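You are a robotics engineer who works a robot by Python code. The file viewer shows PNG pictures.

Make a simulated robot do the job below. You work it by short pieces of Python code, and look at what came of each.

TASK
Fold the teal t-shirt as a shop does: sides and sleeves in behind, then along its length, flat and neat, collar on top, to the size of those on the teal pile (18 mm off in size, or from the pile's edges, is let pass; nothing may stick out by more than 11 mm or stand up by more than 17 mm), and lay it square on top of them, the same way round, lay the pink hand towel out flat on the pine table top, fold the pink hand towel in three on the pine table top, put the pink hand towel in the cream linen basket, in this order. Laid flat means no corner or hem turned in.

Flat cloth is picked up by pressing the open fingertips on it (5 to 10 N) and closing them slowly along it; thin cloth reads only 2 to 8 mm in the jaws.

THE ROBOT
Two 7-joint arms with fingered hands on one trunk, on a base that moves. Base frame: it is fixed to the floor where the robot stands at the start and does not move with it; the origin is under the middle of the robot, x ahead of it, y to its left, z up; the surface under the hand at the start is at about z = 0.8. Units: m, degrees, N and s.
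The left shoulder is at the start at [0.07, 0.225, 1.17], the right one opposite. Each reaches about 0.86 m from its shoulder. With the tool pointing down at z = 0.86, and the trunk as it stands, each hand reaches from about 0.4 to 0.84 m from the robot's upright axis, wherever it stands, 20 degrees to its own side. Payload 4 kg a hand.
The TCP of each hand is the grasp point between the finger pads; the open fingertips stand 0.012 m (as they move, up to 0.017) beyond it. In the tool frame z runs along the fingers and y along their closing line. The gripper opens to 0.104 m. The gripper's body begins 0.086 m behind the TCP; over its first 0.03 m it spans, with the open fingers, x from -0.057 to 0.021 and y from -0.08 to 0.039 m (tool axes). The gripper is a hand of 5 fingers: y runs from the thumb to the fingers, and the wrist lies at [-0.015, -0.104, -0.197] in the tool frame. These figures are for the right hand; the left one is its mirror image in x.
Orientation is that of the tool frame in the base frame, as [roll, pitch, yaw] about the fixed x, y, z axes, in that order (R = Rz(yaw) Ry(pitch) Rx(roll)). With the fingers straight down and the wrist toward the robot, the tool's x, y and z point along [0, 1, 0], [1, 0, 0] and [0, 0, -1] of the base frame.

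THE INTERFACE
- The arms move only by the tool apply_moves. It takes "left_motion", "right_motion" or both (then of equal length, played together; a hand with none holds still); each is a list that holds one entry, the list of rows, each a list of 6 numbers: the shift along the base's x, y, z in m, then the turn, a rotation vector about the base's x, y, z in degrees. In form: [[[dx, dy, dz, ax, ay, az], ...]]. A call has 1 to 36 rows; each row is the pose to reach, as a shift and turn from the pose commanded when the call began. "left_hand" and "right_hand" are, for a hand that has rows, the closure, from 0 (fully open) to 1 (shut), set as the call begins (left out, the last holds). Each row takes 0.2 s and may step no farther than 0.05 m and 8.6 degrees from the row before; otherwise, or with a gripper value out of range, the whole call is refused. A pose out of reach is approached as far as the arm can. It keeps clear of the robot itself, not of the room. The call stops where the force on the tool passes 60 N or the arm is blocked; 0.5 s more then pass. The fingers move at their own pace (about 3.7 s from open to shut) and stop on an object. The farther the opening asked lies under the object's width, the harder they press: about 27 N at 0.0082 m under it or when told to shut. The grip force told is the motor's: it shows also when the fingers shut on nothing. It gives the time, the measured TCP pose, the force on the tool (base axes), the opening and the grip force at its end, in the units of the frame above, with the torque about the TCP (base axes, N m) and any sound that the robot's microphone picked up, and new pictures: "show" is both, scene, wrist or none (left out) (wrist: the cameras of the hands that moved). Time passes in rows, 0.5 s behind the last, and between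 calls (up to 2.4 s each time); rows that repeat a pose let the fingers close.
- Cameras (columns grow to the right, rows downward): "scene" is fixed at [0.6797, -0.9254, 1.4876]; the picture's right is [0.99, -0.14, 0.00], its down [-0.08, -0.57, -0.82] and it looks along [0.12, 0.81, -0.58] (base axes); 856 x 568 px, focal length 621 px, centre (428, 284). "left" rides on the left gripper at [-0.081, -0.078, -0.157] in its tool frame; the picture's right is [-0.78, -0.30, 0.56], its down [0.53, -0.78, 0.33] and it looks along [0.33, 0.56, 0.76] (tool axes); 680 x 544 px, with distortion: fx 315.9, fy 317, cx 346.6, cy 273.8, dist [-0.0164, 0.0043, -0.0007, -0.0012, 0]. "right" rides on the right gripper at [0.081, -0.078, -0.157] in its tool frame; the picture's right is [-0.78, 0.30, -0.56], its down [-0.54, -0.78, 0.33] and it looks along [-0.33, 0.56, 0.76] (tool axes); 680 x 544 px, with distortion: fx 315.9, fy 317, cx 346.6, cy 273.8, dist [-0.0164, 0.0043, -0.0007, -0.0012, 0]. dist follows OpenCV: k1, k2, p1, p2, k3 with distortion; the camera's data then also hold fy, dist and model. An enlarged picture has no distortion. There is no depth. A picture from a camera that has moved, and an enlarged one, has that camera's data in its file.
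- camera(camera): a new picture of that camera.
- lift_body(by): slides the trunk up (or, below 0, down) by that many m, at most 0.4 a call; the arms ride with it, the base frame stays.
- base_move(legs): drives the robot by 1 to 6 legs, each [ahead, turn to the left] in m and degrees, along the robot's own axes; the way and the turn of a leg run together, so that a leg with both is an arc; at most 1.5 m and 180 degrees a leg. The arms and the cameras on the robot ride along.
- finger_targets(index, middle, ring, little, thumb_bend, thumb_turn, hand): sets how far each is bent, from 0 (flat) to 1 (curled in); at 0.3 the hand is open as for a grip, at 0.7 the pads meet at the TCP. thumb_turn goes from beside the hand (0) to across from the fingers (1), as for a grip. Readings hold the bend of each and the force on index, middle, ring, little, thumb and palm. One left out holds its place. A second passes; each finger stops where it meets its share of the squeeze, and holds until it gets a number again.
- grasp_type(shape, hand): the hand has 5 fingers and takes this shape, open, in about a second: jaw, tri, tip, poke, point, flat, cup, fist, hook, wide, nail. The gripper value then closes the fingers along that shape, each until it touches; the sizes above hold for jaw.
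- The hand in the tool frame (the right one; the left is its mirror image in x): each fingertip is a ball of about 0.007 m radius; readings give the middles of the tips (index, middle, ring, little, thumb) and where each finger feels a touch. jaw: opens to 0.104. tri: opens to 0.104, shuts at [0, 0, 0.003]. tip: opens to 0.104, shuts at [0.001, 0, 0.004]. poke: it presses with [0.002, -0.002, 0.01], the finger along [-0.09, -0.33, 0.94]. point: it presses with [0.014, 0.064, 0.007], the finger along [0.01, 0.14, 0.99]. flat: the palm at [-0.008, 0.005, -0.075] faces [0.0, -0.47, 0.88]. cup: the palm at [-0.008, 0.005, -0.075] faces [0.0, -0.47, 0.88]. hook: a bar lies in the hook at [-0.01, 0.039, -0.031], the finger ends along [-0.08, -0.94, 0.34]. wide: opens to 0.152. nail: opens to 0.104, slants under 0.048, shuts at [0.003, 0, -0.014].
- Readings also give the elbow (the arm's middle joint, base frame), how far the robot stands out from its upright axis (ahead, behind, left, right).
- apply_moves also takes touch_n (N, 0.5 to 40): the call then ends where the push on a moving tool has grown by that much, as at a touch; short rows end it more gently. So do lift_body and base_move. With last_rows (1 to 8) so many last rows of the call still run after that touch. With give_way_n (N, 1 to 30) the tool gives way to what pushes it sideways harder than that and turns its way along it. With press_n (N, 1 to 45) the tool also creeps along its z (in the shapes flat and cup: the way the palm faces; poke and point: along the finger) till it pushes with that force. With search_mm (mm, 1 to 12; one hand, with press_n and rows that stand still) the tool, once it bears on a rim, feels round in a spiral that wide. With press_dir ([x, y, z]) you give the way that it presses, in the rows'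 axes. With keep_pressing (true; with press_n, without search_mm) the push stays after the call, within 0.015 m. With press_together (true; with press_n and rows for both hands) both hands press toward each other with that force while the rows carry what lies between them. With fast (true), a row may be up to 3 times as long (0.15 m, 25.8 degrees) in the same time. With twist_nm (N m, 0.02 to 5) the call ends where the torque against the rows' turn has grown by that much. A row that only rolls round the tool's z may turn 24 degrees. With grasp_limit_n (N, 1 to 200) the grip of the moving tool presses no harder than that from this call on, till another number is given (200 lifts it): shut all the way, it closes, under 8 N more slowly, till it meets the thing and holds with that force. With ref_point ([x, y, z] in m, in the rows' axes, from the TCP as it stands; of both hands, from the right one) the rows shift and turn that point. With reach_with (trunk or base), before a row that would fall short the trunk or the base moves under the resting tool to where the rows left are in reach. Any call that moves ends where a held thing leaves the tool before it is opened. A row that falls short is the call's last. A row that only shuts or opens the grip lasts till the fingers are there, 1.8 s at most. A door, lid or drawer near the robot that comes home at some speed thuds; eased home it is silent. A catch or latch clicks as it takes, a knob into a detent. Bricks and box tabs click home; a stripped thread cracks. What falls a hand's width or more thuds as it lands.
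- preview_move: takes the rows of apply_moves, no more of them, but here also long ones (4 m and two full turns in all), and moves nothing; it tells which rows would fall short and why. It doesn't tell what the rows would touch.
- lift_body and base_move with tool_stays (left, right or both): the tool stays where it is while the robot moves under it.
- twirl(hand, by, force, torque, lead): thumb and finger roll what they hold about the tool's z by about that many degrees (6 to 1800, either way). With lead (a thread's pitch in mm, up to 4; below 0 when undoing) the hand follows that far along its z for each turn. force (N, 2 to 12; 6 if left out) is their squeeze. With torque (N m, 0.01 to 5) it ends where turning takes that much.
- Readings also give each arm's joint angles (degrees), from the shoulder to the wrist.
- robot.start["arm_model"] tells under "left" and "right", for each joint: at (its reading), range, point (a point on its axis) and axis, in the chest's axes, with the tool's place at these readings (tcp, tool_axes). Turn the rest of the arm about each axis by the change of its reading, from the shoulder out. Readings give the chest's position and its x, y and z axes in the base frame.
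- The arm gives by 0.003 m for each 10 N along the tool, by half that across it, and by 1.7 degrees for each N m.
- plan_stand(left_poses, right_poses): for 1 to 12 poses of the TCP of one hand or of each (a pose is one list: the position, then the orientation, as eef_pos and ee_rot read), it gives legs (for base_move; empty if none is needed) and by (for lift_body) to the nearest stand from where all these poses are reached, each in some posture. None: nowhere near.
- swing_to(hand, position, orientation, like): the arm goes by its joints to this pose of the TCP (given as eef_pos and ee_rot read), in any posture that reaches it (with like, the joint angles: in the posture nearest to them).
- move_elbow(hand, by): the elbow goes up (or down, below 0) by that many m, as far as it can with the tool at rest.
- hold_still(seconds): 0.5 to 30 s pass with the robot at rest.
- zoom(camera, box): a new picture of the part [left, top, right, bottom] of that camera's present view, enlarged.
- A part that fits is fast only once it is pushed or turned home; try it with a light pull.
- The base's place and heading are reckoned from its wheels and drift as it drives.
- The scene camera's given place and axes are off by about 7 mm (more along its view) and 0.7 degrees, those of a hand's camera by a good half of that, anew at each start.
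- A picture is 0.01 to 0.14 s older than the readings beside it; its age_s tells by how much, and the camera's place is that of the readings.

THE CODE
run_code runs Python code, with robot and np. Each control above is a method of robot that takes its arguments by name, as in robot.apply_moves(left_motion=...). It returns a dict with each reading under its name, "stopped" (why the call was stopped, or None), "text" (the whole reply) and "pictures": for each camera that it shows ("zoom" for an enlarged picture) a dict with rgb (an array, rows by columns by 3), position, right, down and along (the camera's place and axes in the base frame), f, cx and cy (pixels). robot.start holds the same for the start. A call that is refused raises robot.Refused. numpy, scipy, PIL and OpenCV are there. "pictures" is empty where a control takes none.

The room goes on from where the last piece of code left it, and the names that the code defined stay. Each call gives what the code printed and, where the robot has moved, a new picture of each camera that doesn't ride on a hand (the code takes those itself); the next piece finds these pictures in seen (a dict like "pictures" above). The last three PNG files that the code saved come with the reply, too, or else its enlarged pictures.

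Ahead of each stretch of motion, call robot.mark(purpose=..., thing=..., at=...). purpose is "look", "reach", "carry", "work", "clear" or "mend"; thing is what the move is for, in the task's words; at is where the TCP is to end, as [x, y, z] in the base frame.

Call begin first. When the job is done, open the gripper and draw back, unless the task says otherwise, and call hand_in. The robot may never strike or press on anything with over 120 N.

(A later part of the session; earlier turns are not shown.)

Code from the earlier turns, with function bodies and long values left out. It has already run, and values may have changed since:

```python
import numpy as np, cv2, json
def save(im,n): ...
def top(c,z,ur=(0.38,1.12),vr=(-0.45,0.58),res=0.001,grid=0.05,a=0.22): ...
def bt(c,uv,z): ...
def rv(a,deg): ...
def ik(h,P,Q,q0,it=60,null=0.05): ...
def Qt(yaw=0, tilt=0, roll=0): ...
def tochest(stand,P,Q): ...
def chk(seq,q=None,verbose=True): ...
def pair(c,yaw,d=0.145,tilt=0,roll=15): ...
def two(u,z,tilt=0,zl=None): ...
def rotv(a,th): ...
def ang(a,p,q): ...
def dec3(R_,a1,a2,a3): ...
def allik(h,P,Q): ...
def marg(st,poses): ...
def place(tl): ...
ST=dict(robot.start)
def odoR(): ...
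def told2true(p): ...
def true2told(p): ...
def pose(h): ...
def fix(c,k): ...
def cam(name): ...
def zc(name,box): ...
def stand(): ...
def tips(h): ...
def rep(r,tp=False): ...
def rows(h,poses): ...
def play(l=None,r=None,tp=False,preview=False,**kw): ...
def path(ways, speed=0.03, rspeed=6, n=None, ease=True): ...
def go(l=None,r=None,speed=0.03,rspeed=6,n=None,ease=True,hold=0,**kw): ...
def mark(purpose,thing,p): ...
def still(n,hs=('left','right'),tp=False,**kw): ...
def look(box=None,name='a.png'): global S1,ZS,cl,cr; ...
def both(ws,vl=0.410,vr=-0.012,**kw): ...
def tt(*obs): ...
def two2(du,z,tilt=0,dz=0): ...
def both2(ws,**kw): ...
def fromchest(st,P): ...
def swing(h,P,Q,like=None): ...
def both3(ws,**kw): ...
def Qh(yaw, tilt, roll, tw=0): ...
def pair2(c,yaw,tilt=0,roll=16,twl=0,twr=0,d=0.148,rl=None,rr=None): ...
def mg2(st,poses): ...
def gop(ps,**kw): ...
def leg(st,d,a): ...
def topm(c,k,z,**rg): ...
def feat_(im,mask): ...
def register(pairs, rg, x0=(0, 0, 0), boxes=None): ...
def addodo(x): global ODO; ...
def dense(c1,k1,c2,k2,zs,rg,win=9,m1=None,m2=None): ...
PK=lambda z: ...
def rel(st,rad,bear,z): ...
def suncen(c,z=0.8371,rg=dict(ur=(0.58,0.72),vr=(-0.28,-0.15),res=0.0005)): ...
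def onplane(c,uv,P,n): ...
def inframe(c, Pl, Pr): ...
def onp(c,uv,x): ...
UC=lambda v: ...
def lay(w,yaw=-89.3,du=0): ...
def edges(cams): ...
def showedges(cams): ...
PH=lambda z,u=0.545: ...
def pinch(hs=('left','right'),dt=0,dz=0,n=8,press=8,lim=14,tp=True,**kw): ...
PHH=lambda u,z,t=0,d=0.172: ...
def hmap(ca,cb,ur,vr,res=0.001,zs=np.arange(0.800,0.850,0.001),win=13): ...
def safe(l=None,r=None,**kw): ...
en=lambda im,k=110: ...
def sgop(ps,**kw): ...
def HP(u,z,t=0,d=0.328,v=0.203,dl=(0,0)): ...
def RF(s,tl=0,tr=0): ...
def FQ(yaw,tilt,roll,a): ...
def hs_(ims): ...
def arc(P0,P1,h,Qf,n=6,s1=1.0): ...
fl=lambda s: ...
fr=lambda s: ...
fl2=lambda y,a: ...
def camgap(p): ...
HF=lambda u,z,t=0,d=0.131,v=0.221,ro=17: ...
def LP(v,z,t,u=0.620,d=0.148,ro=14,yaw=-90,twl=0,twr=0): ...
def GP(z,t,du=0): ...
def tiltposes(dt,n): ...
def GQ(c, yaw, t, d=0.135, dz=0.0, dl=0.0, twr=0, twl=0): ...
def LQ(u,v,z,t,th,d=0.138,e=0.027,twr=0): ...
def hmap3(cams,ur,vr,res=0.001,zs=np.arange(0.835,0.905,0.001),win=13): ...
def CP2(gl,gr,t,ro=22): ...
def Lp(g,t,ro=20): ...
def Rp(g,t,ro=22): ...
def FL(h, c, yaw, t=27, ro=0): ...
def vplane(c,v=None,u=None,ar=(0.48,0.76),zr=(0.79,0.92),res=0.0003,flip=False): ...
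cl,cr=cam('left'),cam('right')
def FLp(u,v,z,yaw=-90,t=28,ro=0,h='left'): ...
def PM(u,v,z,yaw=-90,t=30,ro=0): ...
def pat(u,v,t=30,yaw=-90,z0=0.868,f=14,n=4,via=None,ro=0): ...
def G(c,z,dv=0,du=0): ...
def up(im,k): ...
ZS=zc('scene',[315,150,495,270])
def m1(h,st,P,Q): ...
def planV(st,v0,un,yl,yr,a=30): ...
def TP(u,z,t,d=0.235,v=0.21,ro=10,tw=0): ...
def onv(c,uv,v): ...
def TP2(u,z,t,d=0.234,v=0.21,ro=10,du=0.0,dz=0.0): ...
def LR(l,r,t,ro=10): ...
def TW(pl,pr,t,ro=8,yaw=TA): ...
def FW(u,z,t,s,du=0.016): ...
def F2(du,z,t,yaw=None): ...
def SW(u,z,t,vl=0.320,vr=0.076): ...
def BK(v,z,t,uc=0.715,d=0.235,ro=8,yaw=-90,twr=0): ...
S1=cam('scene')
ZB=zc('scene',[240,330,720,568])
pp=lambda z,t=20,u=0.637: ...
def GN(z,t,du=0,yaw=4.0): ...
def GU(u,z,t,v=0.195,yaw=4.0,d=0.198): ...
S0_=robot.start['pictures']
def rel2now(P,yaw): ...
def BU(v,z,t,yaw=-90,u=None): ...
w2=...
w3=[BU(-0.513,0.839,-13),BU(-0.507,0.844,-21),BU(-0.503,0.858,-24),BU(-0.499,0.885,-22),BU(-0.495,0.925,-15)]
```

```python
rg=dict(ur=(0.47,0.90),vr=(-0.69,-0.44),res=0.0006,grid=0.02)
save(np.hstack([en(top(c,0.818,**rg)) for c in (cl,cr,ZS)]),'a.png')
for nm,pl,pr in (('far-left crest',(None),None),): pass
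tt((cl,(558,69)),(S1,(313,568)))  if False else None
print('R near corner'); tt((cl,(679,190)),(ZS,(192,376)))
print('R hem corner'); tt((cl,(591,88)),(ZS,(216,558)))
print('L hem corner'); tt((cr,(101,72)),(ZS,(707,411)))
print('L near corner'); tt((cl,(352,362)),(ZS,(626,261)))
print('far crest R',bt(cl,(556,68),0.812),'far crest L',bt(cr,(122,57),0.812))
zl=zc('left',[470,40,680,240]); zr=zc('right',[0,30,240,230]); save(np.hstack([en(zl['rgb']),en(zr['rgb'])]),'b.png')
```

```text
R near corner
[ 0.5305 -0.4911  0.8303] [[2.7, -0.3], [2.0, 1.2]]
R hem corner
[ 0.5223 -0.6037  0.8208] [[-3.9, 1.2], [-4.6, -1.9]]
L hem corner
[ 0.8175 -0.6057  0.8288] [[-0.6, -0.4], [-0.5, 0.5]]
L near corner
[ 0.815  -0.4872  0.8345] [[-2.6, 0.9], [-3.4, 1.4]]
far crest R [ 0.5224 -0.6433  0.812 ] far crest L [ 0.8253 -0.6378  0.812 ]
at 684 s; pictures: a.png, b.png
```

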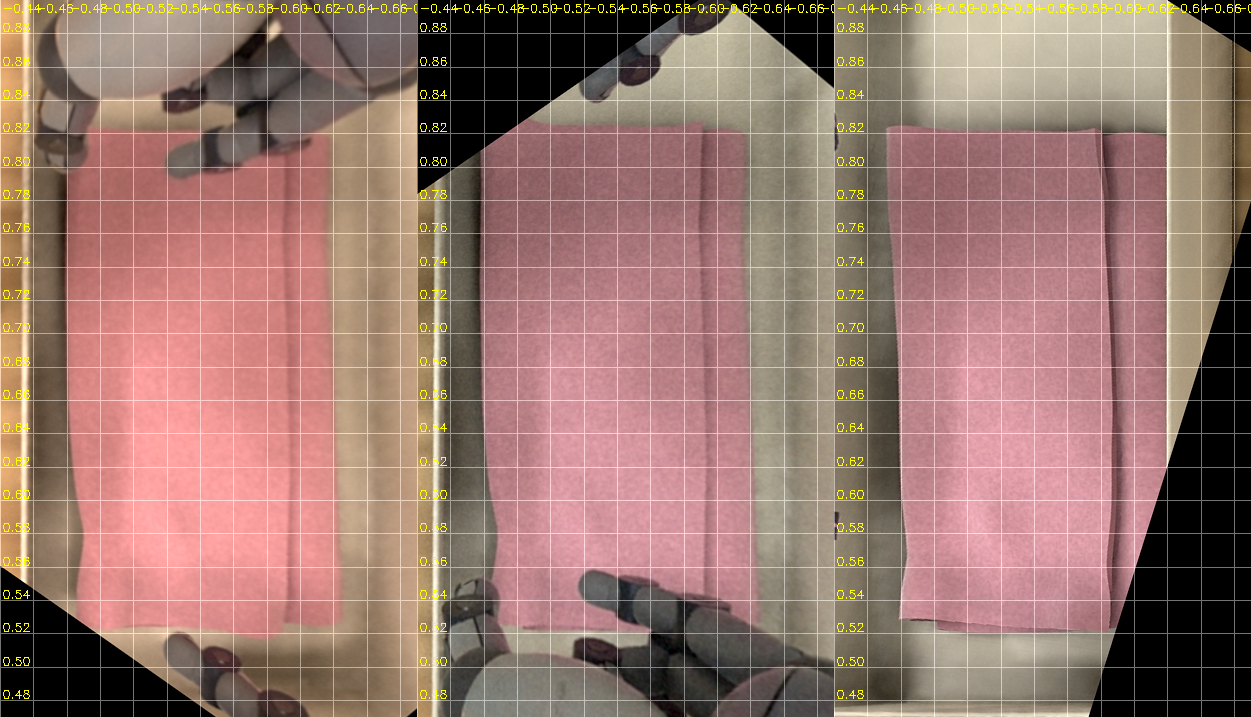

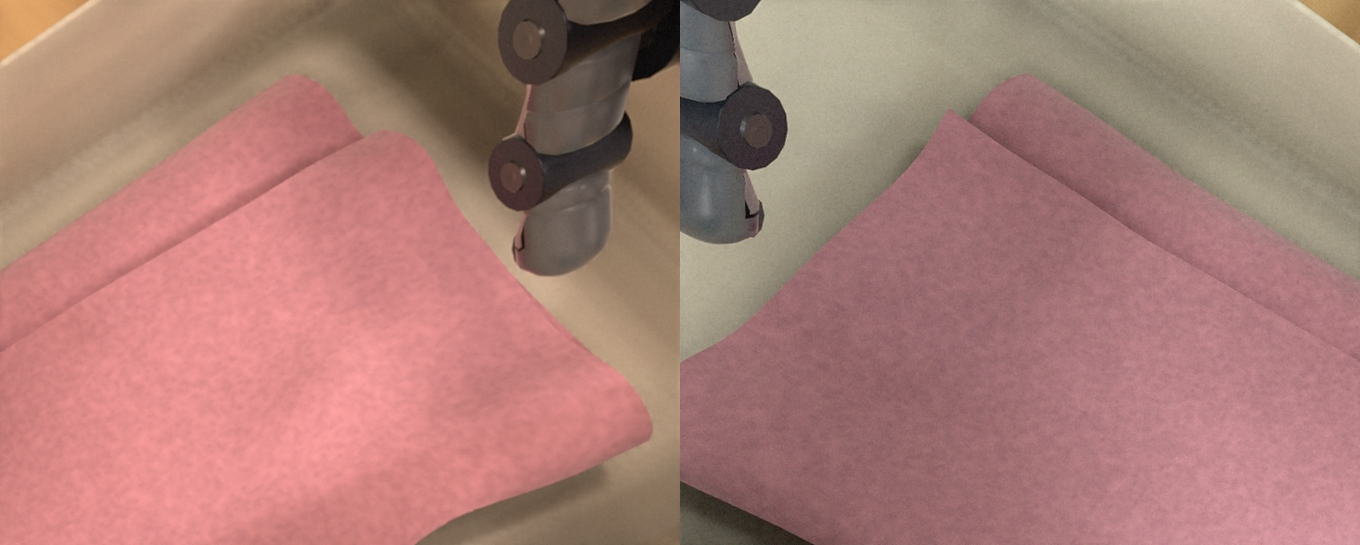

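```python
Lw=[(np.array([0.775,-0.465,1.0]),Qh(-84,-8,8)),(np.array([0.76,-0.33,1.08]),Qh(-65,0,4))]
Rw=[(np.array([0.555,-0.50,1.0]),Qh(-80,-8,-8)),(np.array([0.45,-0.52,1.08]),Qh(-50,0,-4))]
print([mg2(stand(),{'left':l_,'right':r_}) for l_,r_ in zip(Lw,Rw)],[camgap({'left':l_,'right':r_}) for l_,r_ in zip(Lw,Rw)])
mark('clear','pink hand towel',Rw[-1][0])
safe(Lw,Rw,speed=0.022,rspeed=4.5,left_hand=0.0,right_hand=0.0)
look([250,265,440,425])
save(np.hstack([en(cl['rgb']),en(cr['rgb'])]),'a.png'); save(en(ZS['rgb']),'b.png')
```

```text
[[61, 29], [24, 13]] [0.10992393011612983, 0.24547501734620544]
t 686.5 stopped None stand [  0.204  -0.163 -50.07    1.312]
  l [ 0.759  -0.3301  1.081 ] y [ 0.43 -0.9   0.01] z [-0.06 -0.03 -1.  ] F [1.4, -1.3, 1.6] w 0.1 g 0.1 ff [0.0, 0.1, 0.0, 0.0, 0.0, 0.0] q [ 17  39   7 120  51 -96   6]
  r [ 0.4486 -0.5198  1.0804] y [ 0.64 -0.77  0.  ] z [ 0.05  0.04 -1.  ] F [-0.6, -0.2, -1.5] w 0.0907 g 0.1 ff [0.0, 0.0, 0.1, 0.0, 0.1, 0.1] q [ 75  31 -83 131  42 -98  95]
  > left joints allow a turn about the tool's z of: [190.0, -50.0]
  > right joints allow a turn about the tool's z of: [80.0, -260.0]
at 687 s; pictures: scene, a.png, b.png
```

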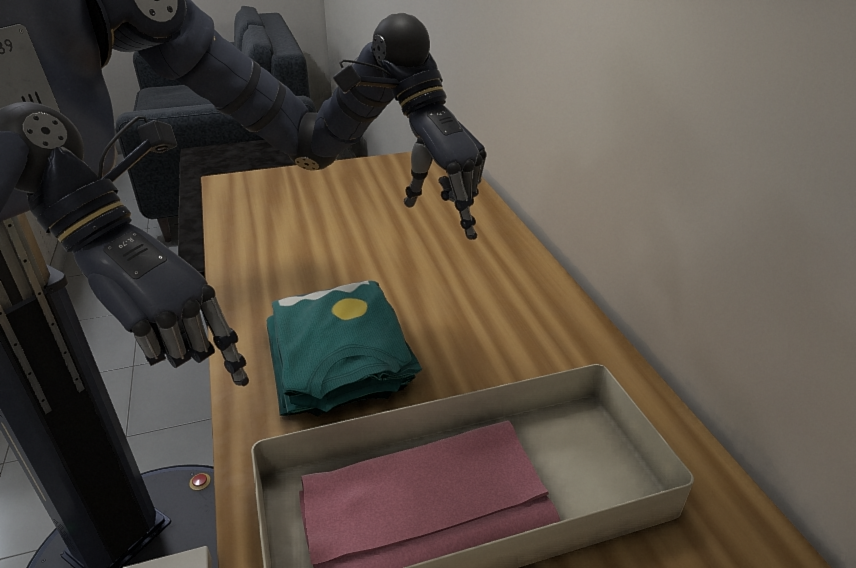

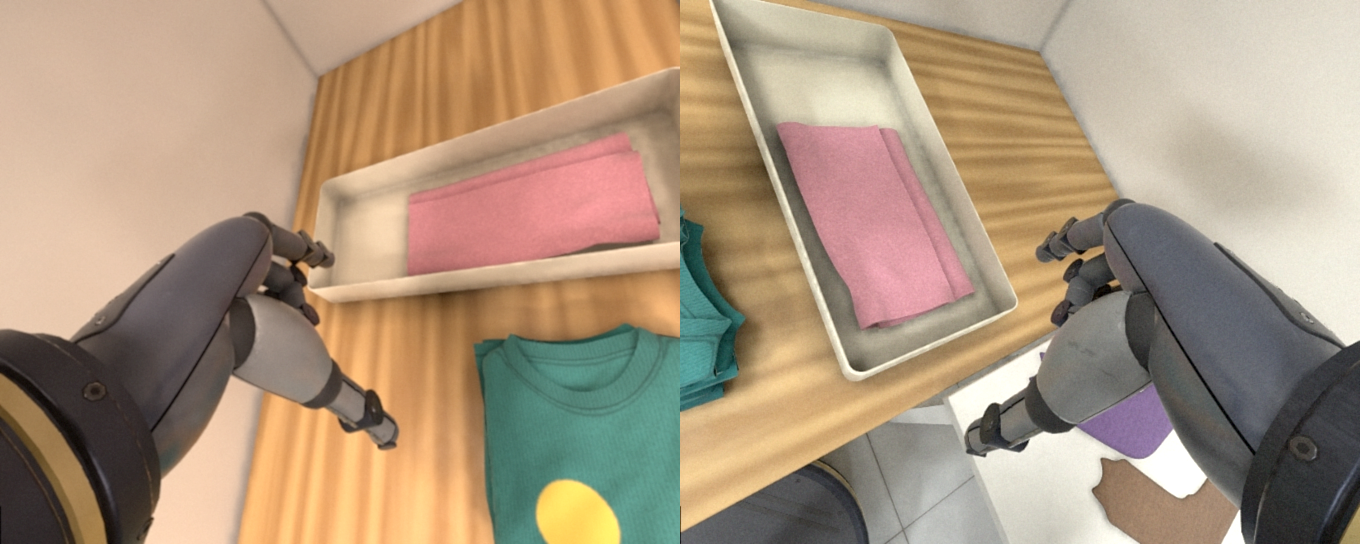

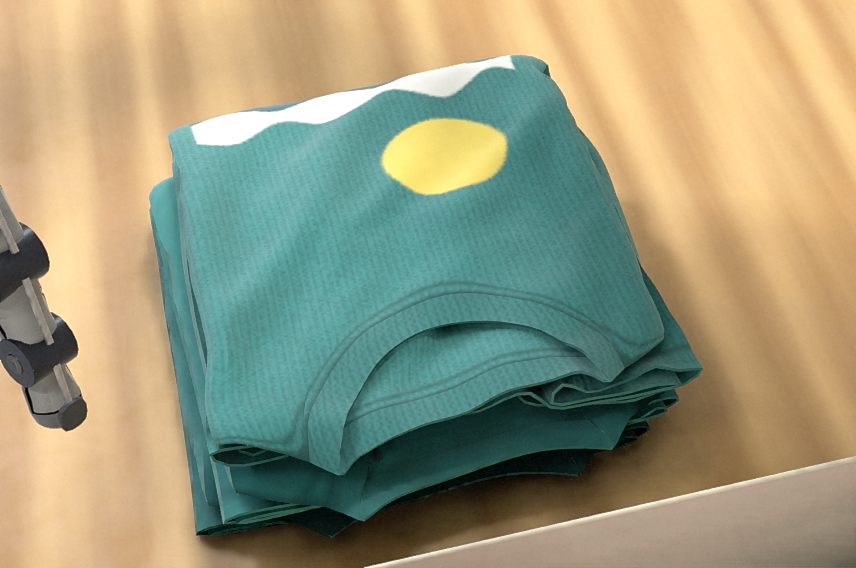

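```python
ZB2=zc('scene',[240,330,720,568])
g=lambda im: cv2.cvtColor(im,cv2.COLOR_RGB2GRAY).astype(np.float32)
print('pile shift px',cv2.phaseCorrelate(g(ZB['rgb'])[45:300,45:335],g(ZB2['rgb'])[45:300,45:335]))
S2=cam('scene')
print('basket shift px since start',cv2.phaseCorrelate(g(S0_['scene']['rgb'])[355:540,570:710],g(S2['rgb'])[355:540,570:710]))
save(np.hstack([en(ZB['rgb'])[30:320,20:360],en(ZB2['rgb'])[30:320,20:360]]),'a.png')
save(np.hstack([en(top(c,0.858,ur=(0.48,0.77),vr=(-0.42,-0.09),res=0.0006,grid=0.02)) for c in (cl,ZS)]),'b.png')
```

```text
pile shift px ((-0.02232645934344646, -0.02380469411298236), 0.8798180420696735)
basket shift px since start ((0.08938730570292819, 0.1273659769360762), 0.9207192004002906)
at 689 s; pictures: a.png, b.png
```

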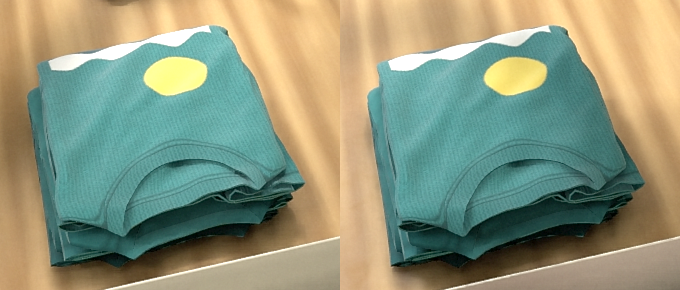

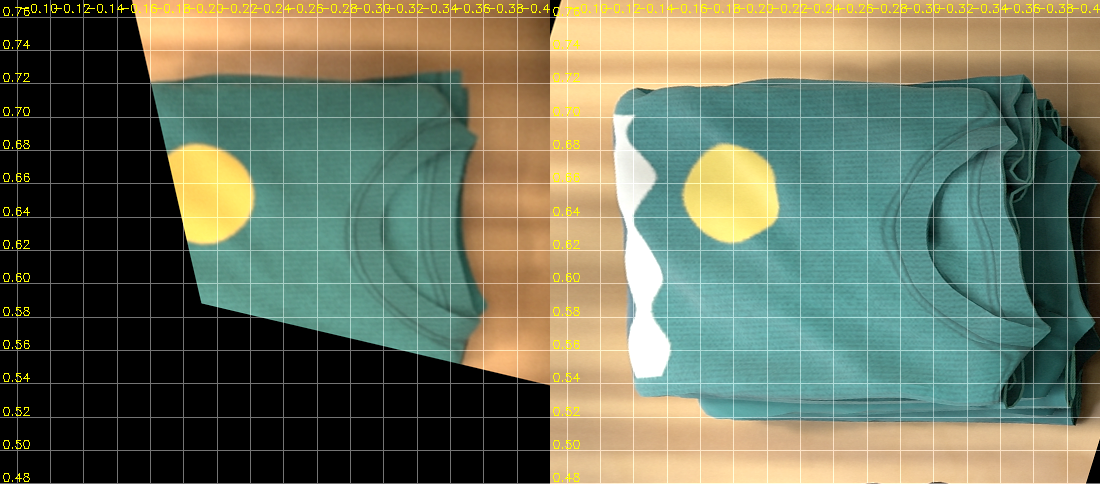

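Request:
hand_in()

```text
Handed in.
```

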